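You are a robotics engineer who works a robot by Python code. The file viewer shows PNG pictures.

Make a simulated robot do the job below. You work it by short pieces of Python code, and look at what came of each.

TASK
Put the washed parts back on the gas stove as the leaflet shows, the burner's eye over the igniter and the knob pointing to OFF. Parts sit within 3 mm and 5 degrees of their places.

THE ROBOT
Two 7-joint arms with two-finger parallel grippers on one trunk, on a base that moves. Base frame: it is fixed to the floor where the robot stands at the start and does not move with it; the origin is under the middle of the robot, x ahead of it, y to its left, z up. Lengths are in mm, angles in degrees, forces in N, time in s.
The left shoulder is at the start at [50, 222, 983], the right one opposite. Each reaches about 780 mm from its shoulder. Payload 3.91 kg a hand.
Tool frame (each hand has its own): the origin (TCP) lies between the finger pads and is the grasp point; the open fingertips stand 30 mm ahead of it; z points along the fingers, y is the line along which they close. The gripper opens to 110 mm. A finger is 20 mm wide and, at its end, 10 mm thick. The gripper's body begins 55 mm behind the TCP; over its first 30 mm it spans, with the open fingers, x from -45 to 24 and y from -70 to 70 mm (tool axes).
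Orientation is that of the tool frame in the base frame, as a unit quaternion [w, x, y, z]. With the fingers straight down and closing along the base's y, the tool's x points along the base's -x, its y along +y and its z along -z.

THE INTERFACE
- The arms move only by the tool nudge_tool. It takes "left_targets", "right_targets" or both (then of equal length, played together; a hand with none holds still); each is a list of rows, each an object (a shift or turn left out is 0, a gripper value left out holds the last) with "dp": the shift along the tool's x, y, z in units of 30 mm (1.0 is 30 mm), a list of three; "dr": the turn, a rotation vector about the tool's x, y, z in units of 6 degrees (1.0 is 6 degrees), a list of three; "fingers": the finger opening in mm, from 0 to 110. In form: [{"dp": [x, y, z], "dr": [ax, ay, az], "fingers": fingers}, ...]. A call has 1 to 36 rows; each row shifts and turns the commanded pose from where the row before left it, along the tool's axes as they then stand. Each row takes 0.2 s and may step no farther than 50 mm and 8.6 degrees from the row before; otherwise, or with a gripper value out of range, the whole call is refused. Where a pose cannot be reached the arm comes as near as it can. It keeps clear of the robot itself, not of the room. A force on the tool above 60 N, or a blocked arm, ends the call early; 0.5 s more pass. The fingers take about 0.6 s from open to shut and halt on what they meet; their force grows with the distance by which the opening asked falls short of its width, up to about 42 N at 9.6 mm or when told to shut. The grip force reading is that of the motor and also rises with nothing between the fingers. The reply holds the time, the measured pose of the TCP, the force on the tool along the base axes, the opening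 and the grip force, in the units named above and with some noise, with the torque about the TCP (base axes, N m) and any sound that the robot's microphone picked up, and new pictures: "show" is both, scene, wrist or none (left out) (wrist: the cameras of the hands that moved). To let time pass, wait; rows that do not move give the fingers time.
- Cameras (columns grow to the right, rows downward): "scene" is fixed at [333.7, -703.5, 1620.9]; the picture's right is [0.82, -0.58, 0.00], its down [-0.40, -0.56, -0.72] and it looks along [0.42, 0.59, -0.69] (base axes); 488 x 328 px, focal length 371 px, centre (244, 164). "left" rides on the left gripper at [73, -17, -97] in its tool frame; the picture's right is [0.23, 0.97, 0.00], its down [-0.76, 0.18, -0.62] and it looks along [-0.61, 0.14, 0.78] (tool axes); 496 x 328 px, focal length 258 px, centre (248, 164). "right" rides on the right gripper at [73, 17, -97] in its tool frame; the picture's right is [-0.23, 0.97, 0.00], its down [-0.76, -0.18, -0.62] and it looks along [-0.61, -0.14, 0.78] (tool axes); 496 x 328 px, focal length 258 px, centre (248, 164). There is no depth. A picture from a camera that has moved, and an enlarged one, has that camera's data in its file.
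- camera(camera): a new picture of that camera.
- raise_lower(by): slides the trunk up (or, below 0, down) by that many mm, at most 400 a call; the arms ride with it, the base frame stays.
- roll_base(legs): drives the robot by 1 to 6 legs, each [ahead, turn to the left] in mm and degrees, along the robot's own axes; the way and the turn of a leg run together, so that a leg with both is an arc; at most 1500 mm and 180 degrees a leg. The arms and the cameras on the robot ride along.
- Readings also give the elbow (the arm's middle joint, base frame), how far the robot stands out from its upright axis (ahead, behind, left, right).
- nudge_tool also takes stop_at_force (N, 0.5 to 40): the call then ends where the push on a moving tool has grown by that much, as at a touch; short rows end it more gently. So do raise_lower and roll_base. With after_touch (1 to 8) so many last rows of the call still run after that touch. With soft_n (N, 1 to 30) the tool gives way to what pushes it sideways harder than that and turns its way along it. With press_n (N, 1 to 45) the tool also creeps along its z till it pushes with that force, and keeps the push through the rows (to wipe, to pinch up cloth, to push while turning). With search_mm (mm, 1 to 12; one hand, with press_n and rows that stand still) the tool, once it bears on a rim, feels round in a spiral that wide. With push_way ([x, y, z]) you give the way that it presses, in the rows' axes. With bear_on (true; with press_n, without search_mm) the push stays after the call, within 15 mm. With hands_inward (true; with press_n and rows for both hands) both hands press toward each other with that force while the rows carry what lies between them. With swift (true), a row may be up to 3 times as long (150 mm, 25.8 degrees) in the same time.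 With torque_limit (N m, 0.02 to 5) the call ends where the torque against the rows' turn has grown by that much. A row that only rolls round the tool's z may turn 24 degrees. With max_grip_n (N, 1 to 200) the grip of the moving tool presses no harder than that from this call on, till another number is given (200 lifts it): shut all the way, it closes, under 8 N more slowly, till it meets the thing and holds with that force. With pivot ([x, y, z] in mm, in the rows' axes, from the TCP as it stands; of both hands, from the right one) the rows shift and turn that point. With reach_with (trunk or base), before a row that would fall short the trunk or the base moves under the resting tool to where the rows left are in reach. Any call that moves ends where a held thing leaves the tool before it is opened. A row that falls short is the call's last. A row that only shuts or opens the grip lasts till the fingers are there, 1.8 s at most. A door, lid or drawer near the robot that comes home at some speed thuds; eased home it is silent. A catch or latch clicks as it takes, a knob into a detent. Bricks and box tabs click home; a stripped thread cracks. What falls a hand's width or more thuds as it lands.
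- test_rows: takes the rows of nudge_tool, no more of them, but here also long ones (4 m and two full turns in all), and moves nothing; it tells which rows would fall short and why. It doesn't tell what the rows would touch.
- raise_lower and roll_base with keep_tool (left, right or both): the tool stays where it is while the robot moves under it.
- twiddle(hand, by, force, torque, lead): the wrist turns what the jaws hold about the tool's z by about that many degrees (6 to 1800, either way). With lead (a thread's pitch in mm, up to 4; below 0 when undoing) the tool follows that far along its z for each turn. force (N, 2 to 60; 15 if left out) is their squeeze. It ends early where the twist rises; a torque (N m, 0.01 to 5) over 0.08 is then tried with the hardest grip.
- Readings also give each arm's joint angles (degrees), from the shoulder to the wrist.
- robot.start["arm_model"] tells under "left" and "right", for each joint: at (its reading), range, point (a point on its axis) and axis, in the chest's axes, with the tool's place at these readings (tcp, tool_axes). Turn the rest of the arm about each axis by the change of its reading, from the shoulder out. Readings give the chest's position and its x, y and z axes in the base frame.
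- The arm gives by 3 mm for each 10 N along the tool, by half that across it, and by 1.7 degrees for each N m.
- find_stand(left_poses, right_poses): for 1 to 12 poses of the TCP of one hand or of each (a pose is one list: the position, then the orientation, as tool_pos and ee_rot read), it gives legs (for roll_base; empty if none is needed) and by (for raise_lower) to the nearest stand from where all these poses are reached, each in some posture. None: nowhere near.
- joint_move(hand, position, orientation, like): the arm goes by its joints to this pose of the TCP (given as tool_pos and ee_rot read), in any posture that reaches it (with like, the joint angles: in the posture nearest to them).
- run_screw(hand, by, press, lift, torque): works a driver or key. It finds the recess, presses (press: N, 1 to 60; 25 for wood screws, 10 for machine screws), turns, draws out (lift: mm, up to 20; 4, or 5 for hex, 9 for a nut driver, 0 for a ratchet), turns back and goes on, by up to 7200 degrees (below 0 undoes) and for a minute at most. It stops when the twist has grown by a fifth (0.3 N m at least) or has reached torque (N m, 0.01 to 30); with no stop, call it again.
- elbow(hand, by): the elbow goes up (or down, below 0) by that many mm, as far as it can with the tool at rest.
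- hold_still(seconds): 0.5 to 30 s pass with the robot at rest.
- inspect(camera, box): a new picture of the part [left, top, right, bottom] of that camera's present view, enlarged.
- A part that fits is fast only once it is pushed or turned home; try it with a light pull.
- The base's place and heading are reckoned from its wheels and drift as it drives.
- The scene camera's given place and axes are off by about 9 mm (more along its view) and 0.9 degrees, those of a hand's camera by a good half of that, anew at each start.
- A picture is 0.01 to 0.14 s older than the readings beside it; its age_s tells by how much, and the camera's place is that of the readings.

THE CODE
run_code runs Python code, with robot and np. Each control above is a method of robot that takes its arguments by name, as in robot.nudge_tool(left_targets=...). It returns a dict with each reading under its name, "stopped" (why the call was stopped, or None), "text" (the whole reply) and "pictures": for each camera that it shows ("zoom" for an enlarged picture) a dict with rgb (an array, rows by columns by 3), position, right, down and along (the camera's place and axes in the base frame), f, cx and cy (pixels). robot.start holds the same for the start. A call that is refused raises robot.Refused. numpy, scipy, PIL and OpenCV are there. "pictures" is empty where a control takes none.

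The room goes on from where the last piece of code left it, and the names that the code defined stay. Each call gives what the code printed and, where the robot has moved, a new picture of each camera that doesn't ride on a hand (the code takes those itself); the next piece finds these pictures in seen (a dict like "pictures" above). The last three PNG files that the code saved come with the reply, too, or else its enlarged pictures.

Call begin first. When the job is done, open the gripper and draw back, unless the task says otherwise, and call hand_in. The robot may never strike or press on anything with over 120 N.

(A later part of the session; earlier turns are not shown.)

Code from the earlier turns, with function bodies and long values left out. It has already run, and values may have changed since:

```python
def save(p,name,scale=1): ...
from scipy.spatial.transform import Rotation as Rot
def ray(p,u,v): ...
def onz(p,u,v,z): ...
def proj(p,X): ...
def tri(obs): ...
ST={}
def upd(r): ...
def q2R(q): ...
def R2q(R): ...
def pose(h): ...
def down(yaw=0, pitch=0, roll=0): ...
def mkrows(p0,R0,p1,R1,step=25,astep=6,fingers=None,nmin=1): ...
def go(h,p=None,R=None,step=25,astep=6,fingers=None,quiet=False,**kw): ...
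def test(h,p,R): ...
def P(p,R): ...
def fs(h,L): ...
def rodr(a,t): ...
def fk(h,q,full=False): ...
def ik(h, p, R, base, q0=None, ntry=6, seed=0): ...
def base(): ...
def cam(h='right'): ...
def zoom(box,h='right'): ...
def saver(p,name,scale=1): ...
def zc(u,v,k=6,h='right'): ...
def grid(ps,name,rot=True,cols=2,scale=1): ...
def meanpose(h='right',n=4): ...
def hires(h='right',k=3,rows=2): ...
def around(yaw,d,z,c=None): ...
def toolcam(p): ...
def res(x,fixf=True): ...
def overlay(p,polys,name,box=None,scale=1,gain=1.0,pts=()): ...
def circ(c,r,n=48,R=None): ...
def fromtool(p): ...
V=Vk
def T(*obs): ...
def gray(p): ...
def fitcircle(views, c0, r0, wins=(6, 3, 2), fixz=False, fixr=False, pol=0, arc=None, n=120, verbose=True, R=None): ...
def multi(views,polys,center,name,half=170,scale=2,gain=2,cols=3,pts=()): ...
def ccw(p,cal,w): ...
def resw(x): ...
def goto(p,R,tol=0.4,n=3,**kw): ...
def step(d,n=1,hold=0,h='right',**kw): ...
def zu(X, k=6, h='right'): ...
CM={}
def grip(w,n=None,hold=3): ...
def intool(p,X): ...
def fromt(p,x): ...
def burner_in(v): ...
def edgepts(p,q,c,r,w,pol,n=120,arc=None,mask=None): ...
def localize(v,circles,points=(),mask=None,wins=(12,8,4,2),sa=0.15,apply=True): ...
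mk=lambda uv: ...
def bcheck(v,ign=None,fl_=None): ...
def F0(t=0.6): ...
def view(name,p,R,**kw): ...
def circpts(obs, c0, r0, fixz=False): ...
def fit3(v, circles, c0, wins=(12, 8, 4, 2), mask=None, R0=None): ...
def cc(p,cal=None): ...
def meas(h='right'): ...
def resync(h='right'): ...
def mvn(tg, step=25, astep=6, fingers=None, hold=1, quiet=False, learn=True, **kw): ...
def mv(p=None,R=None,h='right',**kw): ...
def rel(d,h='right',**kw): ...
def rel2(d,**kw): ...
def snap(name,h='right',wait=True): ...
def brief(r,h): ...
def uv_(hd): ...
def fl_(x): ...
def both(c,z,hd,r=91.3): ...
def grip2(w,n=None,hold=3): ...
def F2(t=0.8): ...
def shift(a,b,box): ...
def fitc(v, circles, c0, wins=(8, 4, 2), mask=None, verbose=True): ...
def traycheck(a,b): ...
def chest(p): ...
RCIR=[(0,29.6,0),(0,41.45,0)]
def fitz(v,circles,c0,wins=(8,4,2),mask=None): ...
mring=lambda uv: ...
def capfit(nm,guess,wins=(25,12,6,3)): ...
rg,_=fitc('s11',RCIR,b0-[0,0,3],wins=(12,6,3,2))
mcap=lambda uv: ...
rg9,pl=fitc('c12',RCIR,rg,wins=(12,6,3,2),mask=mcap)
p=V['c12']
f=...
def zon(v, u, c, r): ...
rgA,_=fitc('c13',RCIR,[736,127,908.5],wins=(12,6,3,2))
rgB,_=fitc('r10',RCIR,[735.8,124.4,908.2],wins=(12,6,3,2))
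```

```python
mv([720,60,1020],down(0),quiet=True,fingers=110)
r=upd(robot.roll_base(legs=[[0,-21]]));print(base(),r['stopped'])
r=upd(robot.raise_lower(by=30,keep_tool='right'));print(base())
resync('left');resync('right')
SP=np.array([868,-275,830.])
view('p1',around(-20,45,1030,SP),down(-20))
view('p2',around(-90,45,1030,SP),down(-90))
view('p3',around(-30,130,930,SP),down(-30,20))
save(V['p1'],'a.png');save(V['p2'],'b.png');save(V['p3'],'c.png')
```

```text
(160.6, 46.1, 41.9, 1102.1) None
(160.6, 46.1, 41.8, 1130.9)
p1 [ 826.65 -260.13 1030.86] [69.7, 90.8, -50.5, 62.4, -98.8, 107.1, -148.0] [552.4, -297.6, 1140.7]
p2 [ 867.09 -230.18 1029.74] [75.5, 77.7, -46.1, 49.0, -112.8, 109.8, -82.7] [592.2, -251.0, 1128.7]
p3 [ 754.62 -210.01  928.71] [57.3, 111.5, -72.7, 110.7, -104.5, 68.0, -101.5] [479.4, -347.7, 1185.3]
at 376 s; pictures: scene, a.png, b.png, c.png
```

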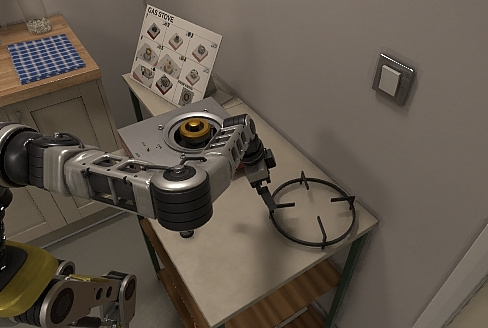

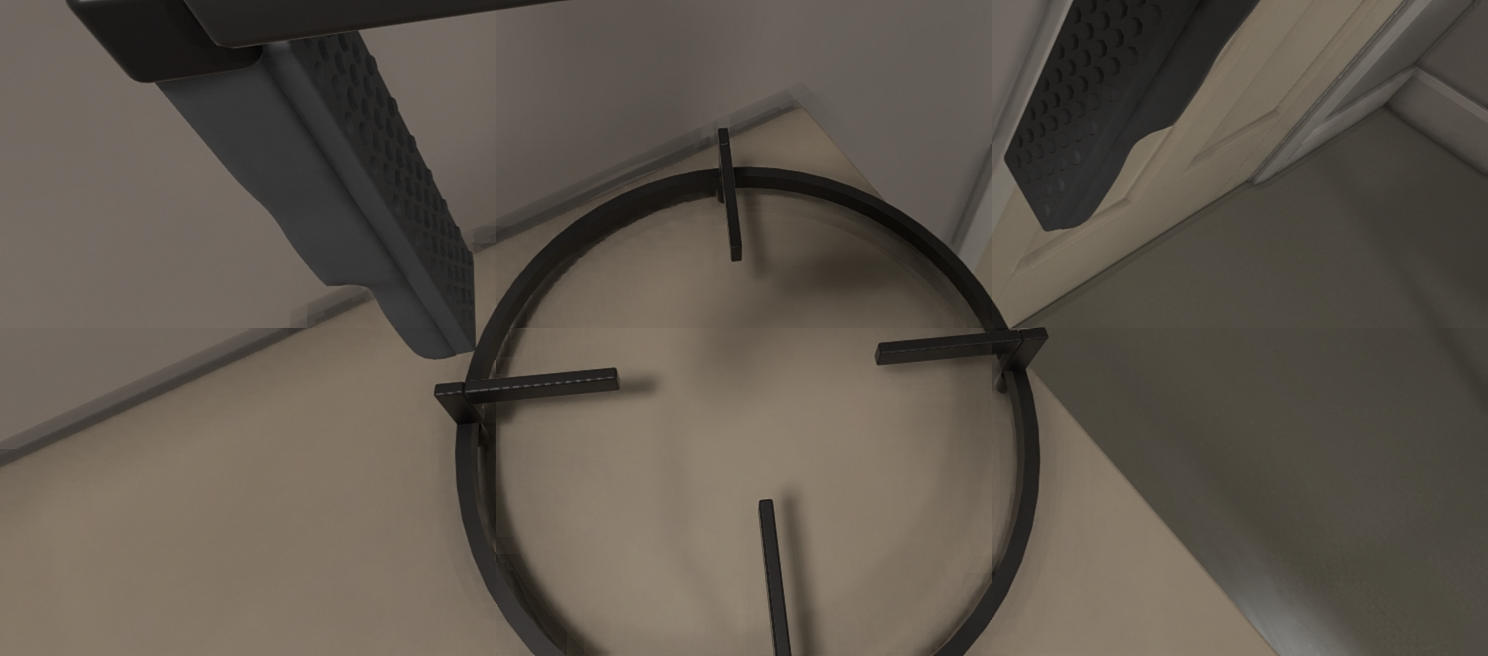

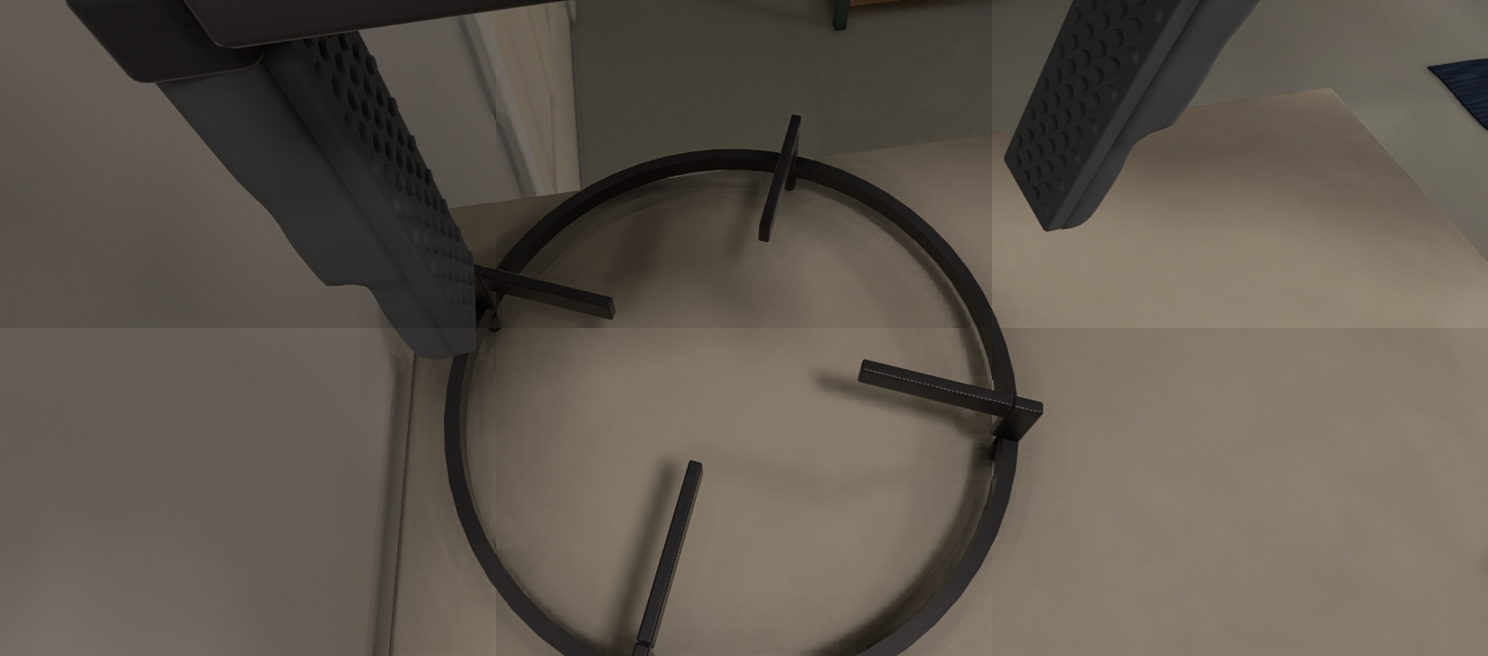

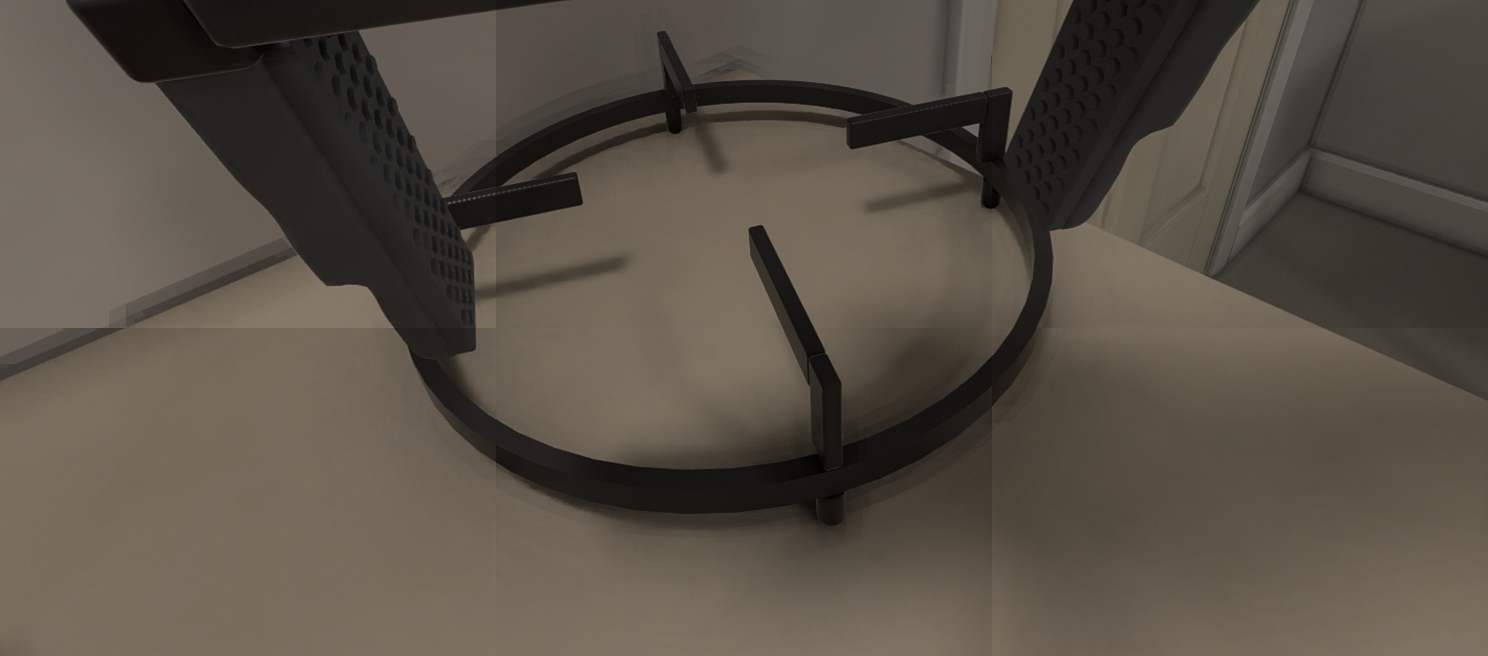

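```python
PP={'Ai':[('p1',766,501),('p2',864,364),('p3',756,227)],'Bi':[('p1',736,247),('p2',611,301),('p3',691,88)],'Ci':[('p1',616,372),('p2',696,463),('p3',578,176)],'Di':[('p1',880,346),('p2',764,226),('p3',849,121)],
'Bo':[('p1',723,130),('p3',661,33)],'Do':[('p1',1046,331),('p2',796,116),('p3',1009,90)],'Ao':[('p2',1042,407),('p3',833,385)]}
PX={}
for k,o in PP.items():
    X,e=T(*o);PX[k]=X;print(k,X,e)
c=np.mean([PX[k] for k in('Ai','Bi','Ci','Di')],0);print(c)
for k,X in PX.items():d=X-c;print(k,np.linalg.norm(d[:2]).round(1),np.degrees(np.arctan2(d[1],d[0])).round(1))
for u in((831,520),(990,205),(675,130)):
    d=onz(cc(V['p3']),*u,799.5)-c;print('foot',np.linalg.norm(d[:2]).round(1),np.degrees(np.arctan2(d[1],d[0])).round(1))
for nm,u,r_ in(('ring top outer',(700,486),117),('ring bottom outer',(700,513),117),('ring top inner',(700,469),111)):print(nm,zon('p3',u,c,r_))
print('prong end bottom',zon('p3',(851,148),c,1e-3) if False else T(('p3',851,148),('p2',764,240),('p1',878,364)))
V['p4']=zu(PX['Ao']-[0,0,25],4);V['p4']['tool']=V['p3']['tool'];save(V['p4'],'a.png',2)
```

```text
Ai [ 815.85 -258.79  853.51] [0.23 0.24 0.13]
Bi [ 904.85 -305.84  852.82] [0.74 0.46 0.42]
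Ci [ 884.04 -238.14  852.28] [0.26 0.27 0.48]
Di [ 837.73 -326.91  853.02] [0.13 0.5  0.43]
Bo [ 962.4  -335.21  851.86] [0.17 0.17]
Do [ 807.47 -384.97  852.4 ] [0.19 0.14 0.33]
Ao [ 758.4  -228.8   854.03] [0.12 0.12]
[ 860.62 -282.42  852.91]
Ai 50.6 152.2
Bi 50.0 -27.9
Ci 50.1 62.1
Di 50.0 -117.2
Bo 114.7 -27.4
Do 115.5 -117.4
Ao 115.4 152.3
foot 113.8 152.1
foot 112.4 -117.9
foot 112.5 -27.4
ring top outer 826.4813395381925
ring bottom outer 815.4740512695064
ring top inner 824.8512033964296
prong end bottom (array([ 836.51, -326.82,  841.45]), array([0.39, 0.92, 1.05]))
at 376 s; pictures: a.png
```

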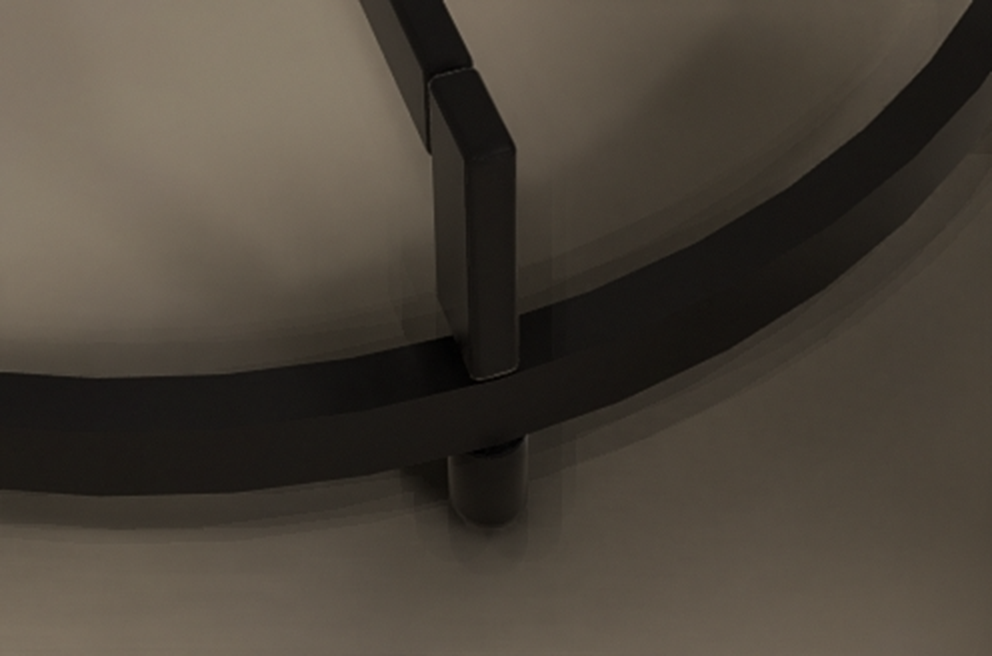

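```python
SC=np.array([860.6,-282.4,853.]);SA=152.3
def dirv(a):return np.array([np.cos(np.radians(a)),np.sin(np.radians(a)),0])
gp=SC+60*dirv(SA)
mv([gp[0],gp[1],925],down(SA-180),quiet=True,fingers=30)
mv([gp[0],gp[1],890],down(SA-180),step=8,quiet=True)
def supmodel():
    # top outlines of the prongs and ring edges, origin at centre, z=0 at the prong tops, x along prong A
    S=[]
    for k in range(4):
        d=dirv(90*k);n=dirv(90*k+90)
        for s_ in(-2.5,2.5):S.append([d*r+n*s_ for r in np.arange(50,116,3.)])
    return np.concatenate(S)
def supov(p,c,R):
    return [c+R.apply(supmodel()),c+R.apply(circ([0,0,-27.5],116,120)),c+R.apply(circ([0,0,-27.5],110,120))]+[c+R.apply(circ(113*dirv(90*k)+[0,0,-53],3.5,12)) for k in range(4)]
snap('p5');overlay(V['p5'],supov(V['p5'],SC,Rot.from_euler('z',SA,degrees=True)),'a.png',gain=1.6)
```

```text
at 380 s; pictures: scene, a.png
```

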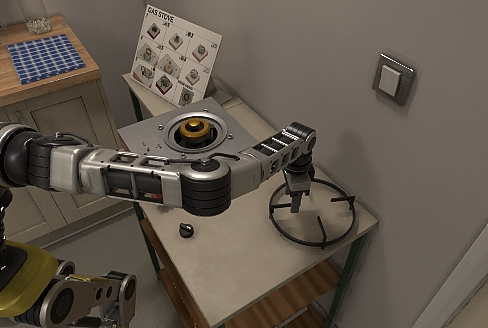

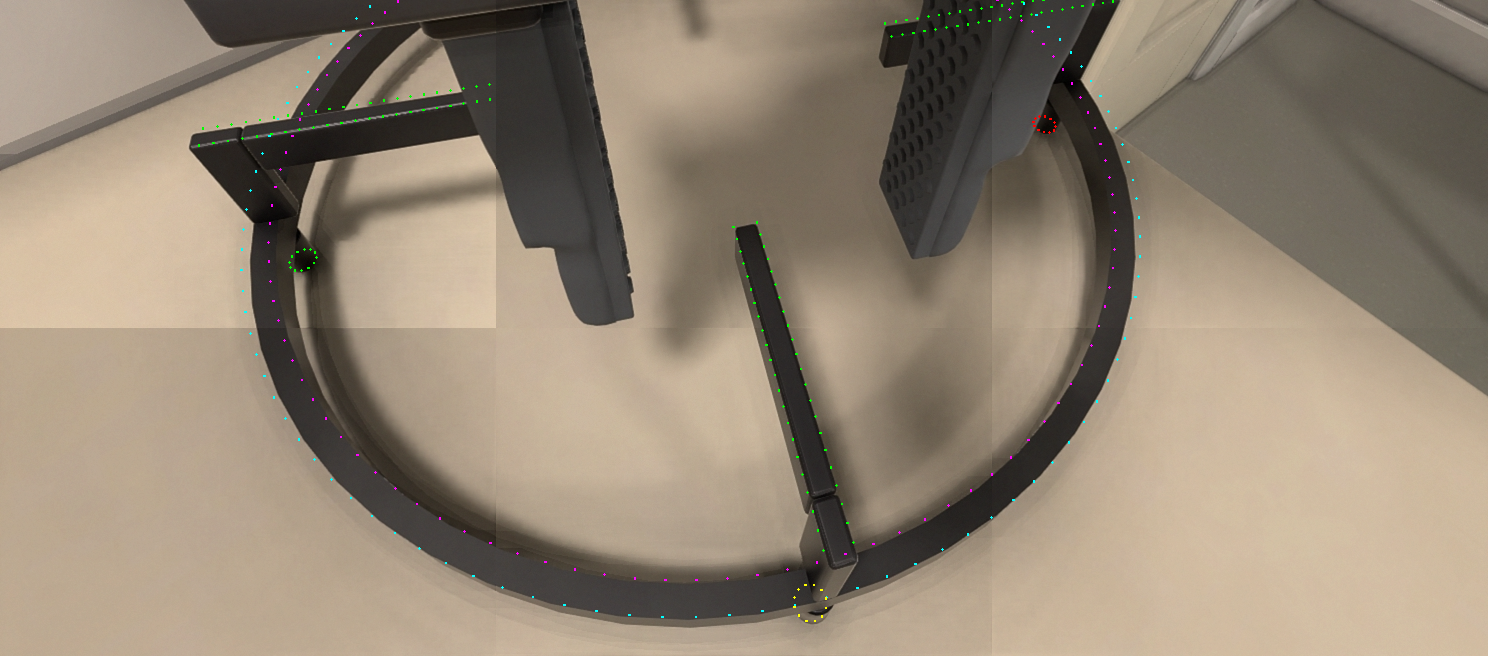

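```python
print(ST['right_opening'],ST['right_grip_force'])
r=upd(robot.nudge_tool(right_targets=[{'fingers':20.0}]+[{'dp':[0,0,0]}]*2,max_grip_n=200));brief(r,'right')
ro=fitcircle(['p1','p2','p5'],[*SC[:2],822],116,wins=(8,4,2),pol=1);rn=fitcircle(['p1','p2','p5'],[*SC[:2],822],110,wins=(8,4,2),pol=-1)
a1=onz(cc(V['p5']),746,226,853);a2=onz(cc(V['p5']),844,563,853);print(intool(V['p5'],a1),intool(V['p5'],a2))
rel([0,0,-25],step=4,stop_at_force=4,learn=False)
snap('p6')
a1=onz(cc(V['p6']),746,226,853)
overlay(V['p6'],supov(V['p6'],SC,Rot.from_euler('z',SA,degrees=True)),'a.png',gain=1.6)
```

```text
56.1 0.0
right t 381.8 pos [ 807.5 -256.5  889.8] z [-0.   -0.01 -1.  ] yaw -27.9 F [1.1, 0.5, -0.5] T [-0.03, -0.03, -0.01] open 19.9 grip 0.0 stopped None
c [ 860.88 -282.72  821.51] r 116.23 n [87, 97, 69] mad 0.71
c [ 861.2  -283.31  820.71] r 110.64 n [32, 47, 34] mad 0.53
[-9.42  1.25 37.24] [55.79  1.03 37.14]
right t 383.6 pos [ 808.2 -254.2  864. ] z [-0. -0. -1.] yaw -27.9 F [0.0, 0.4, -0.4] T [0.01, 0.04, 0.02] open 19.9 grip 0.1 stopped None
    cmd [ 807.41 -254.94  865.09] meas-target [ 0.12  0.42 -0.82]
at 384 s; pictures: scene, a.png
```

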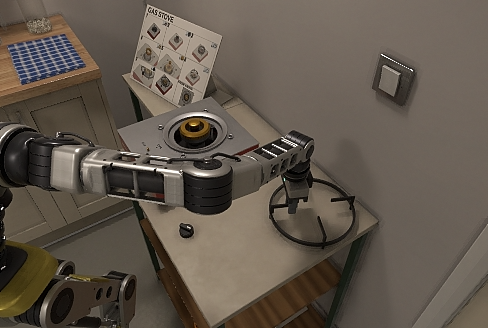

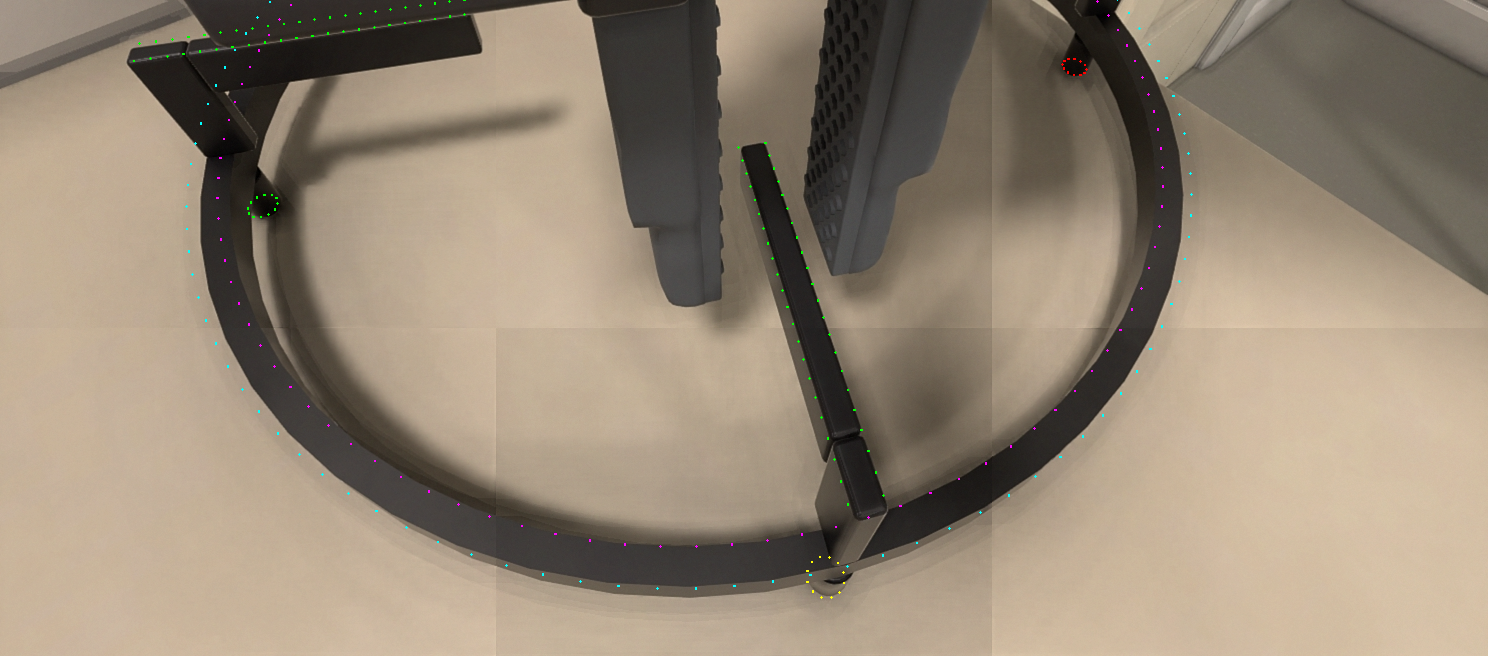

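```python
print(intool(V['p6'],onz(cc(V['p6']),754,145,853)),intool(V['p6'],onz(cc(V['p6']),871,514,853)))
rel(CM['R'].apply([0.3,0.3,0]),learn=False,quiet=True)
grip(10,hold=1);grip(0,200);F0()
snap('p7')
rel([0,0,12],step=3,learn=False);F0(1.5)
snap('p8');F0(3);snap('p9')
for b in((120,30,320,200),(300,480,700,640),(1040,0,1200,200),(780,400,920,600)):print(shift('p7','p8',b),shift('p8','p9',b))
grid([V['p7'],V['p9']],'a.png',rot=False,cols=1)
save(zoom([260,165,370,255],'scene'),'b.png',2)
```

```text
[-10.02  -0.    11.69] [54.9   0.06 11.6 ]
right t 385.4 pos [ 808.2 -254.2  864.2] z [-0.   -0.01 -1.  ] yaw -27.9 F [0.6, 0.4, -0.5] T [0.03, 0.04, 0.02] open 10.4 grip 0.1 stopped None
right t 386.6 pos [ 808.2 -254.1  864.1] z [-0. -0. -1.] yaw -27.8 F [0.1, 0.2, -0.1] T [0.06, -0.01, 0.02] open 4.8 grip 41.5 stopped None
F [-0.5, -0.7, 1.1] T [0.03, -0.03, 0.05] pos [808.2, -254.1, 864.1]
right t 389.4 pos [ 807.5 -255.1  876.5] z [-0.  0. -1.] yaw -27.9 F [-0.3, 0.7, -4.2] T [0.14, 0.24, 0.04] open 4.8 grip 41.7 stopped None
    cmd [ 807.29 -254.53  877.09] meas-target [ 0.03  0.42 -0.86]
F [0.2, -0.5, -3.6] T [0.12, 0.24, 0.03] pos [806.6, -253.9, 876.3]
F [0.0, -0.2, -3.6] T [0.1, 0.2, 0.02] pos [806.6, -254.0, 876.3]
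[0.8 0.1] [0.4 0.2]
[ 1.1 -0.1] [-0.1 -0. ]
[0.9 0.2] [0.2 0. ]
[-0.2  0.1] [-0.   0.1]
at 395 s; pictures: scene, a.png, b.png
```

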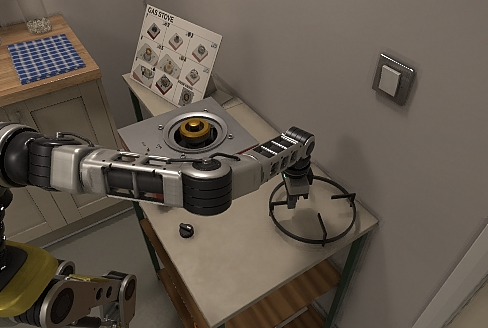

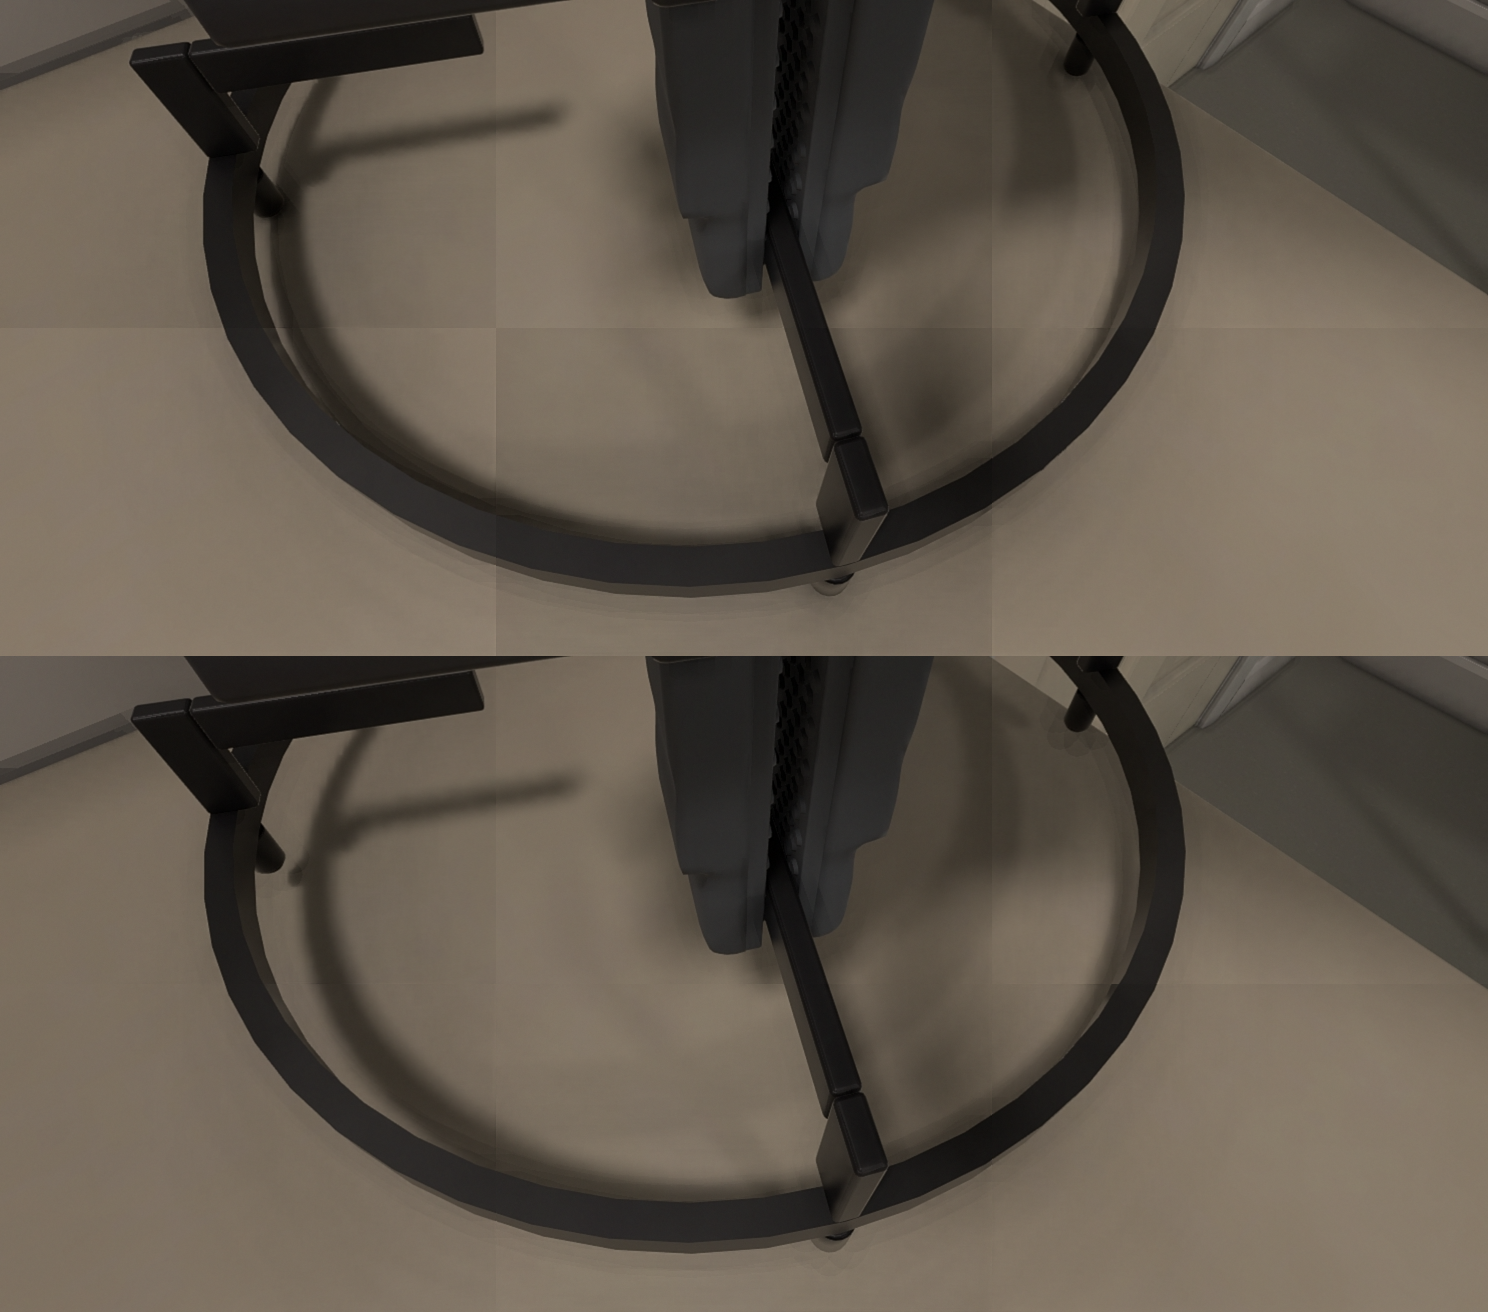

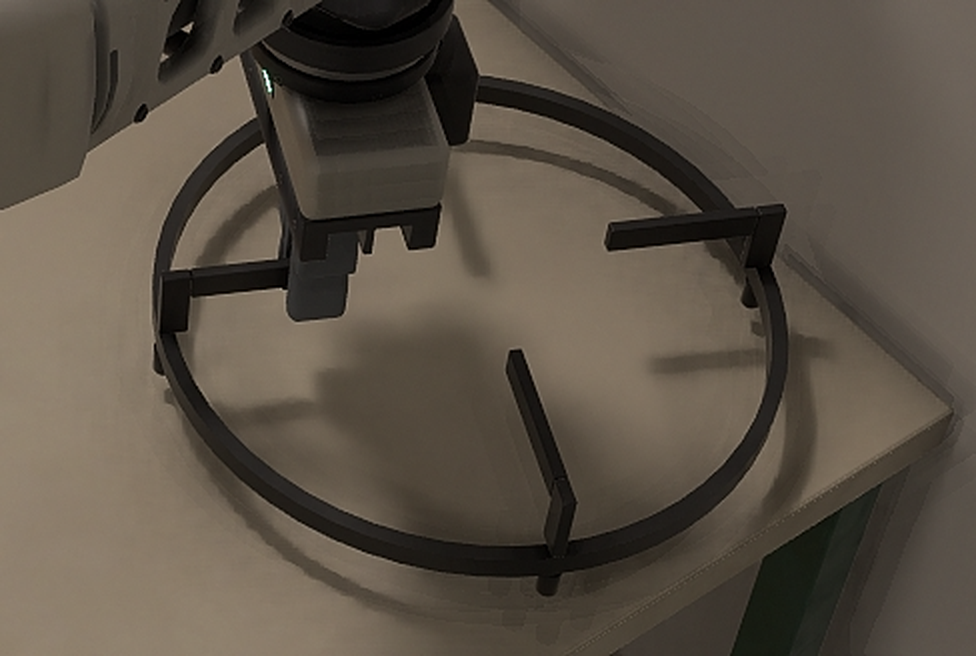

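```python
rel([-10,5,135],step=12,quiet=True)
SY=-2.3;C2=np.array([736,125,0.])
tp_=C2+60*dirv(135+SY)+[0,0,1010]
test('right',tp_,down(SY-45))
mv(tp_,down(SY-45),step=18,astep=3)
mv(tp_-[0,0,35],step=6,stop_at_force=4)
snap('p10');save(V['p10'],'a.png')
print(ST['right_joint angles'])
```

```text
every row is in reach
right t 403.1 pos [ 697.7  170.5 1008.3] z [-0.  0. -1.] yaw -47.2 F [-0.3, -0.1, -4.6] T [0.17, 0.16, 0.02] open 4.8 grip 42.5 stopped None
    cmd [ 695.81  169.33 1009.56] meas-target [ 2.01  0.96 -1.77]
right t 405.0 pos [695.2 169.2 973.7] z [-0.  0. -1.] yaw -47.2 F [0.0, -0.1, -4.1] T [0.2, 0.17, -0.01] open 4.8 grip 42.4 stopped None
    cmd [695.15 169.2  974.72] meas-target [-0.65  0.42 -1.11]
[83.7, 49.9, -75.2, 92.3, -93.5, 100.2, -49.8]
at 406 s; pictures: scene, a.png
```

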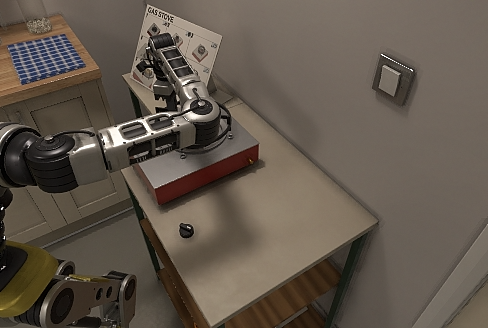

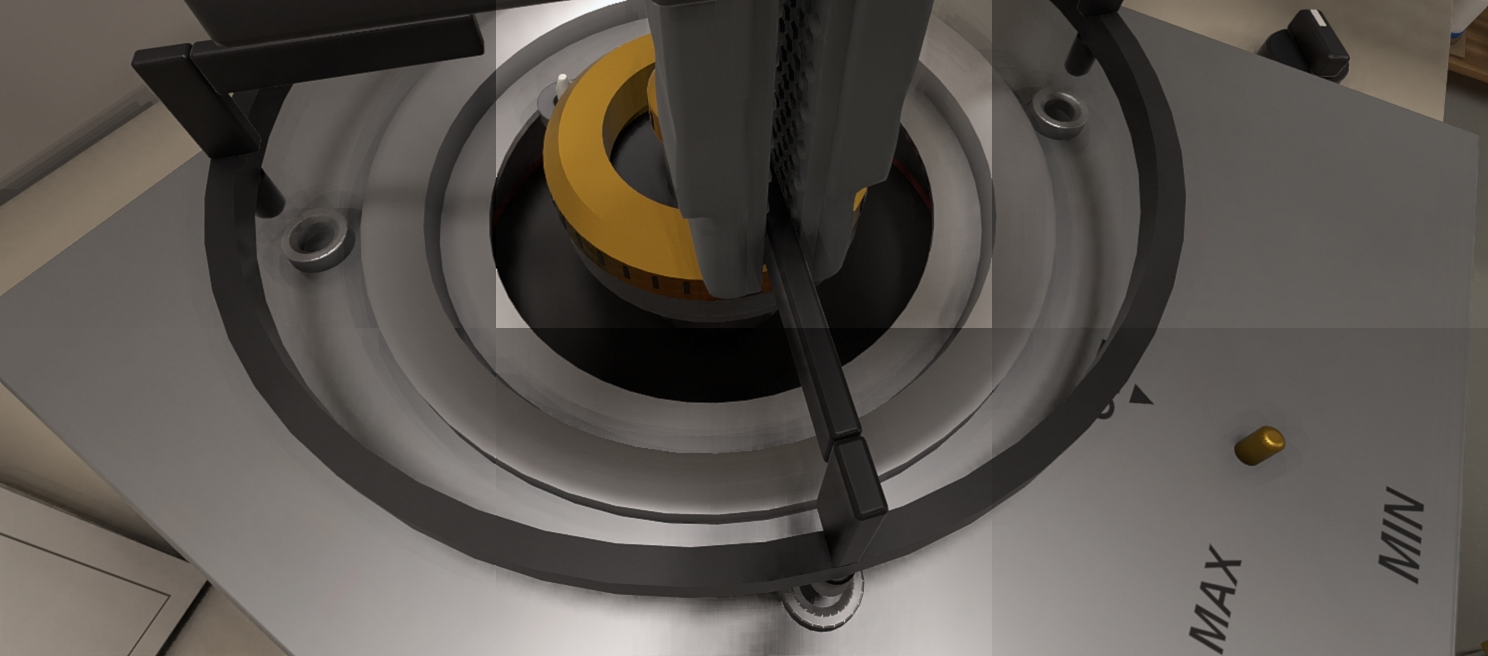

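```python
def ontz(p,u,zt):
    # point on the ray at tool-frame depth zt, in the tool frame
    o,d=ray(cc(p),*u);tp,tR=p['tool'];o=tR.inv().apply(o-tp);d=tR.inv().apply(d);return o+d*(zt-o[2])/d[2]
p=V['p10']
for zt in(63,65):print(zt,[ontz(p,u,zt) for u in((270,206),(1077,66),(830,580))])
for z_ in(887,889,891):
    S_=[onz(cc(p),*u,z_) for u in((315,236),(1059,108),(823,591))];m=(S_[0]+S_[1])/2
    print(z_,np.linalg.norm(S_[0]-S_[1]).round(1),np.linalg.norm(S_[2]-m).round(1),m,[intool(p,x) for x in S_])
print(p['tool'][0],p['tool'][1].apply([0,0,1]).round(4))
zs=[zu(fromt(p,x),6) for x in([-60,113,75],[-60,-113,75],[53,0,75])];grid(zs,'a.png',rot=False,cols=3)
```

```text
63 [array([-58.28, 111.57,  63.  ]), array([ -58.55, -111.11,   63.  ]), array([53.97,  0.06, 63.  ])]
65 [array([-59.95, 112.66,  65.  ]), array([ -60.23, -112.79,   65.  ]), array([53.69, -0.24, 65.  ])]
887 227.6 116.0 [735.84 120.66 887.  ] [array([-64.62, 111.04,  86.74]), array([ -62.97, -116.59,   87.53]), array([52.22, -1.51, 87.46])]
889 225.2 114.8 [735.03 121.96 889.  ] [array([-63.1 , 110.1 ,  84.75]), array([ -61.46, -115.07,   85.53]), array([52.48, -1.23, 85.46])]
891 222.7 113.5 [734.22 123.27 891.  ] [array([-61.58, 109.16,  82.75]), array([ -59.96, -113.56,   83.52]), array([52.74, -0.96, 83.46])]
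[694.9  169.36 974.31] [-0. -0. -1.]
at 406 s; pictures: a.png
```

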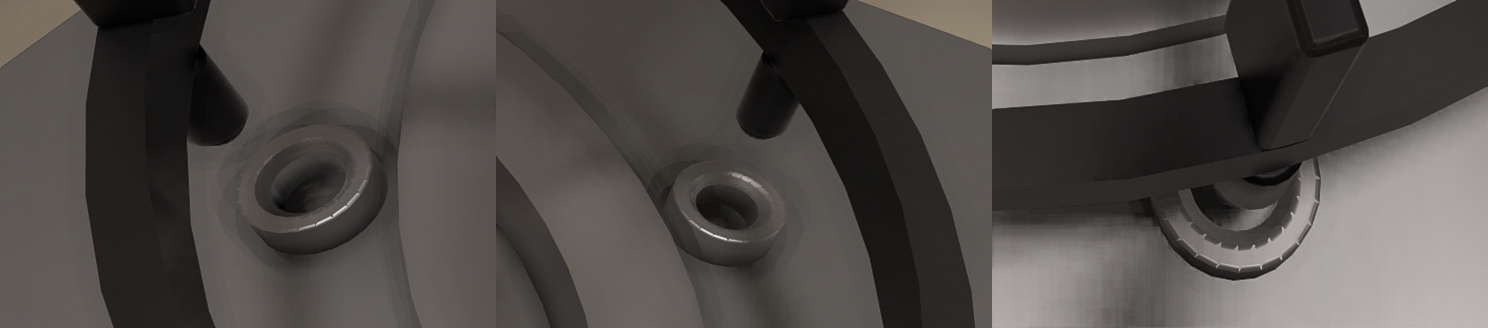

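```python
def corr(d,ang,piv,dz=0,**kw):
    # shift d (tool axes) of the tool point piv, turn ang about tool z
    R1=CM['R']*Rot.from_euler('z',ang,degrees=True)
    p1=CM['p']+CM['R'].apply(np.array(piv)+d)-R1.apply(piv)+[0,0,dz]
    return mv(p1,R1,learn=False,**kw)
corr(np.array([-1.3,-2.0,0]),0.55,[-60,0,0],-15,step=3,stop_at_force=4)
snap('p11');p=V['p11']
zs=[zu(fromt(p,x),6) for x in([-60,113,68],[-60,-113,68],[53,0,68])]
for z in zs:z['tool']=p['tool']
ft=[[-60,112.7,65],[-60.2,-112.8,65],[53.5,-0.2,65]]
grid([{'rgb':np.array(overlay(z,[circ(fromt(p,f),3.5,20),circ([*fromt(p,f)[:2],890],6.8,30),circ([*fromt(p,f)[:2],890],10,30)],None,gain=1.7))} for z,f in zip(zs,ft)],'a.png',rot=False,cols=3)
save(p,'b.png')
```

```text
right t 407.1 pos [694.5 167.7 957.2] z [-0.  0. -1.] yaw -47.6 F [0.0, -0.4, -4.1] T [0.23, 0.16, 0.0] open 4.8 grip 42.1 stopped None
    cmd [694.99 167.28 959.72] meas-target [-0.49  0.48 -2.13]
at 408 s; pictures: scene, a.png, b.png
```

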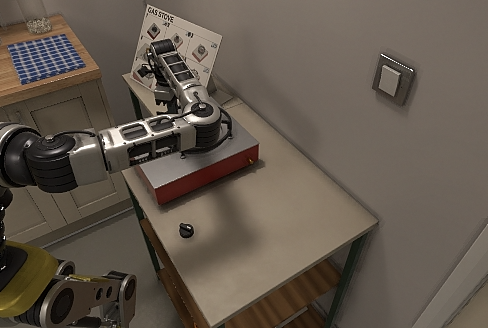

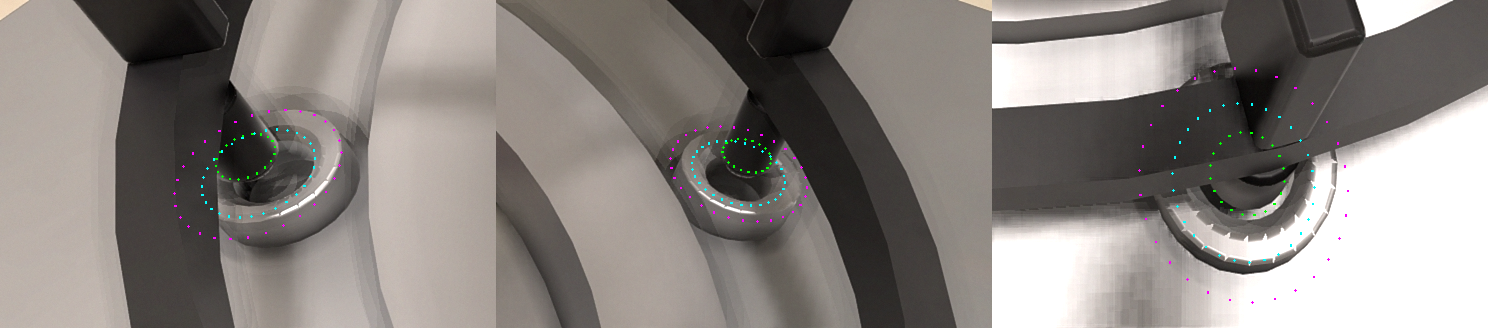

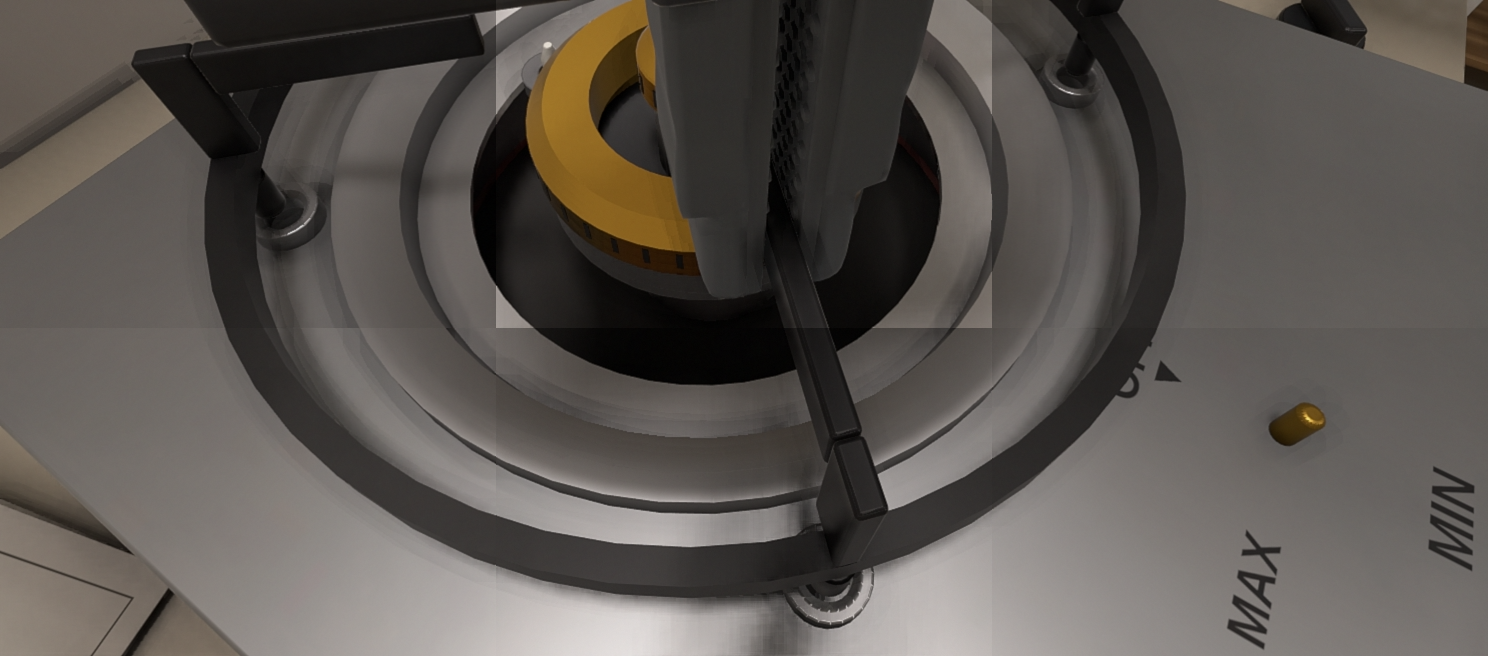

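```python
us=[(276,168),(735-496,174),(1247-992,168)]
for zt in(68,69,70,71):
    S_=[ontz(z,u,zt) for z,u in zip(zs,us)];m=(S_[0]+S_[1])/2
    print(zt,np.linalg.norm(S_[0]-S_[1]).round(1),np.linalg.norm(S_[2]-m).round(1),[x[:2]-f[:2] for x,f in zip(S_,np.array(ft))])
print([ontz(z,u,65) for z,u in zip(zs,[(246,157),(747-496,161),(1250-992,172)])])
```

```text
68 222.0 112.3 [array([ 0.17, -2.31]), array([0.55, 1.18]), array([-0.92, -0.53])]
69 223.4 113.0 [array([-0.65, -1.79]), array([-0.27,  0.36]), array([-1.06, -0.67])]
70 224.7 113.7 [array([-1.47, -1.26]), array([-1.09, -0.46]), array([-1.2 , -0.82])]
71 226.0 114.4 [array([-2.3 , -0.74]), array([-1.91, -1.28]), array([-1.35, -0.97])]
[array([-59.98, 112.7 ,  65.  ]), array([ -59.25, -112.23,   65.  ]), array([53.4 , -0.45, 65.  ])]
at 408 s; pictures: none, as the robot has not moved
```

```python
corr(np.array([-1.1,-0.8,0]),0,[-60,0,0],-1.5,step=1,quiet=True)
r=rel([0,0,-14],step=0.7,stop_at_force=7,learn=False);F0()
snap('p12');p=V['p12']
zs=[zu(fromt(p,x),6) for x in([-60,113,60],[-60,-113,60],[53,0,60])]
grid(zs+[zoom([195,110,255,150],'scene')],'a.png',rot=False,cols=2,scale=1.4)
```

```text
RESYNC right [-1.12 -0.08  6.55]
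right t 412.5 pos [693.9 166.1 950.4] z [ 0. -0. -1.] yaw -47.6 F [-1.2, -0.7, -1.7] T [0.11, 0.04, -0.03] open 4.8 grip 42.0 stopped stopped in row 17 (right hand): the force on the tool changed by as much as was asked; the commanded pose now lies on the row's line, as far along as the tool got
    cmd [694.01 165.84 950.77] meas-target [-1.12 -0.08  6.55]
F [0.8, 0.0, -1.9] T [0.11, 0.09, -0.02] pos [694.0, 166.1, 950.4]
at 414 s; pictures: scene, a.png
```

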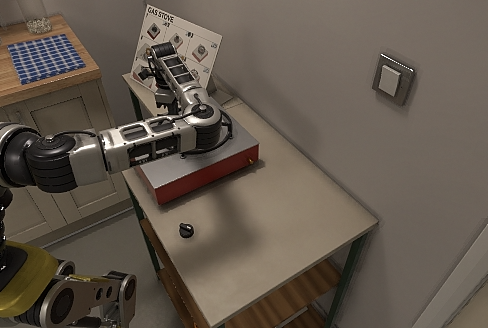

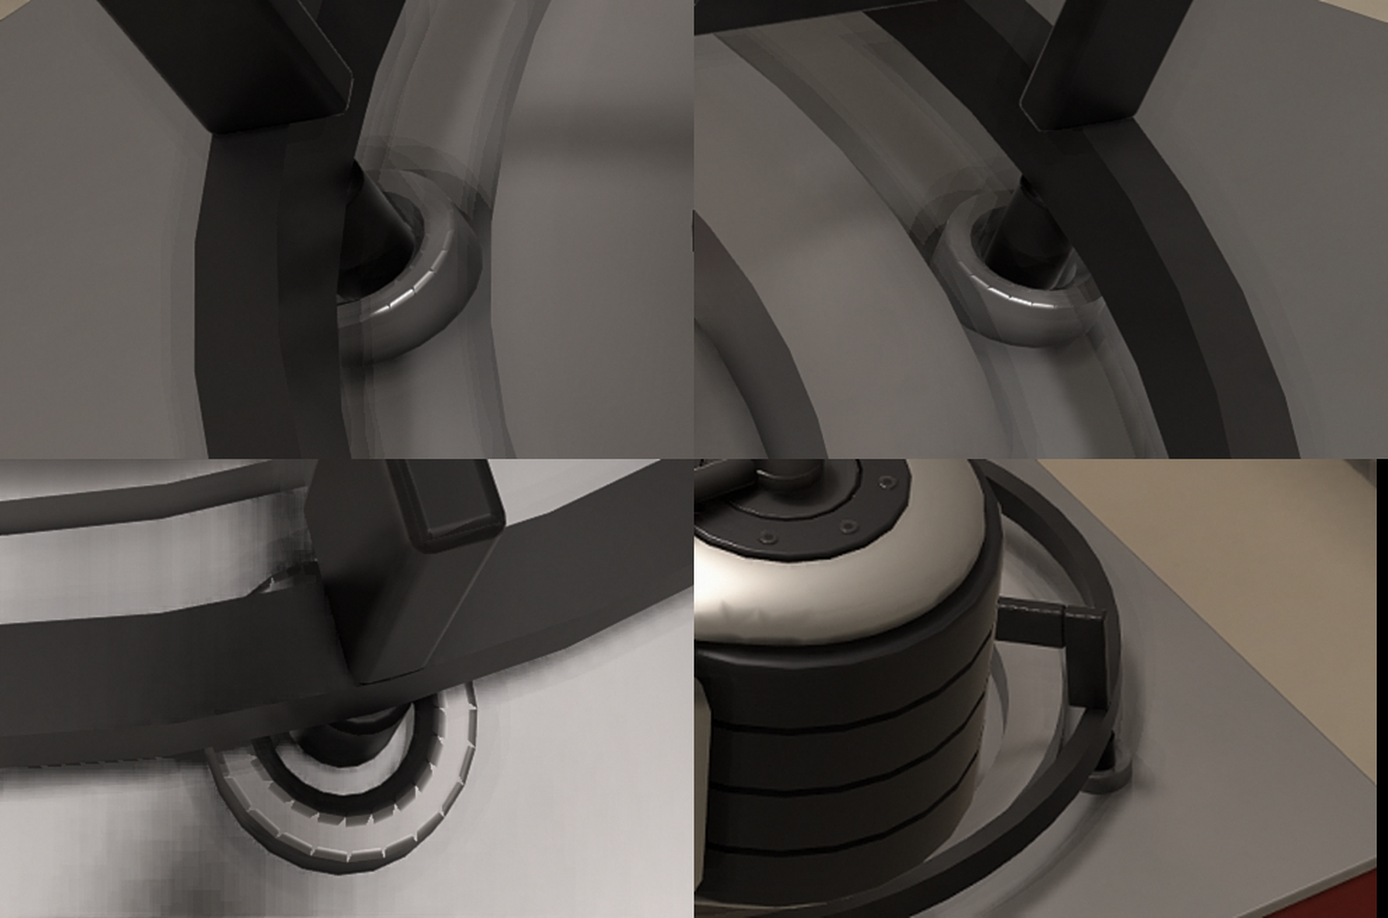

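```python
rel([0,0,-1.2],learn=False,quiet=True);F0()
grip(12,hold=1);grip(24,hold=1)
rel([0,0,60],step=8,quiet=True)
mv([690,130,1030],down(0),fingers=80,quiet=True)
snap('s12');save(V['s12'],'a.png')
KN=np.array([555,-130,815.])
for hd in(20,30,42):
  for p_ in([555,-130,850],[555,-130,970],[580,130,940],[580,130,980]):
    print(hd,p_,[ (yaw,)+tuple(ik('right',p_,down(yaw),(160,47,hd,1180),q0=[70,90,-65,115,-88,95,-100-yaw],ntry=1)[0][:3]) for yaw in(-40,)])
```

```text
F [-0.8, -1.1, 0.2] T [0.05, 0.06, -0.04] pos [694.0, 166.2, 950.4]
right t 415.8 pos [694.1 166.1 950.4] z [ 0. -0. -1.] yaw -47.6 F [-0.3, -0.6, -0.4] T [-0.02, -0.01, 0.01] open 11.6 grip 0.0 stopped None
right t 416.6 pos [694.1 166.2 950.4] z [ 0. -0. -1.] yaw -47.6 F [-0.6, 0.1, 0.3] T [0.0, -0.01, 0.03] open 23.6 grip 0.0 stopped None
20 [555, -130, 850] [(-40, np.float64(0.0), np.float64(19.1), array([  54.,   76.,  -81.,  125., -113.,   74.,  -68.]))]
20 [555, -130, 970] [(-40, np.float64(0.0), np.float64(11.6), array([ 76.,  81., -80., 132., -94.,  89., -69.]))]
20 [580, 130, 940] [(-40, np.float64(0.0), np.float64(34.7), array([  90.,   26., -100.,  100.,  -91.,   80.,  -46.]))]
20 [580, 130, 980] [(-40, np.float64(0.0), np.float64(33.5), array([  97.,   26., -101.,  101.,  -85.,   82.,  -46.]))]
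30 [555, -130, 850] [(-40, np.float64(0.0), np.float64(12.8), array([  42.,   91.,  -77.,  131., -114.,   64.,  -64.]))]
30 [555, -130, 970] [(-40, np.float64(0.0), np.float64(4.8), array([ 51., 101., -60., 139., -92.,  79., -70.]))]
30 [580, 130, 940] [(-40, np.float64(0.0), np.float64(33.6), array([ 89.,  40., -99., 110., -94.,  81., -40.]))]
30 [580, 130, 980] [(-40, np.float64(0.0), np.float64(32.1), array([  97.,   40., -100.,  111.,  -87.,   83.,  -40.]))]
42 [555, -130, 850] [(-40, np.float64(0.0), np.float64(7.8), array([  35.,  109.,  -84.,  136., -117.,   46.,  -59.]))]
42 [555, -130, 970] [(-40, np.float64(10.4), np.float64(0.0), array([ 58., 126., -76., 144., -90.,  68., -76.]))]
42 [580, 130, 940] [(-40, np.float64(0.0), np.float64(22.6), array([ 85.,  59., -95., 121., -97.,  84., -35.]))]
42 [580, 130, 980] [(-40, np.float64(0.0), np.float64(21.7), array([ 94.,  59., -97., 122., -90.,  86., -35.]))]
at 421 s; pictures: scene, a.png
```

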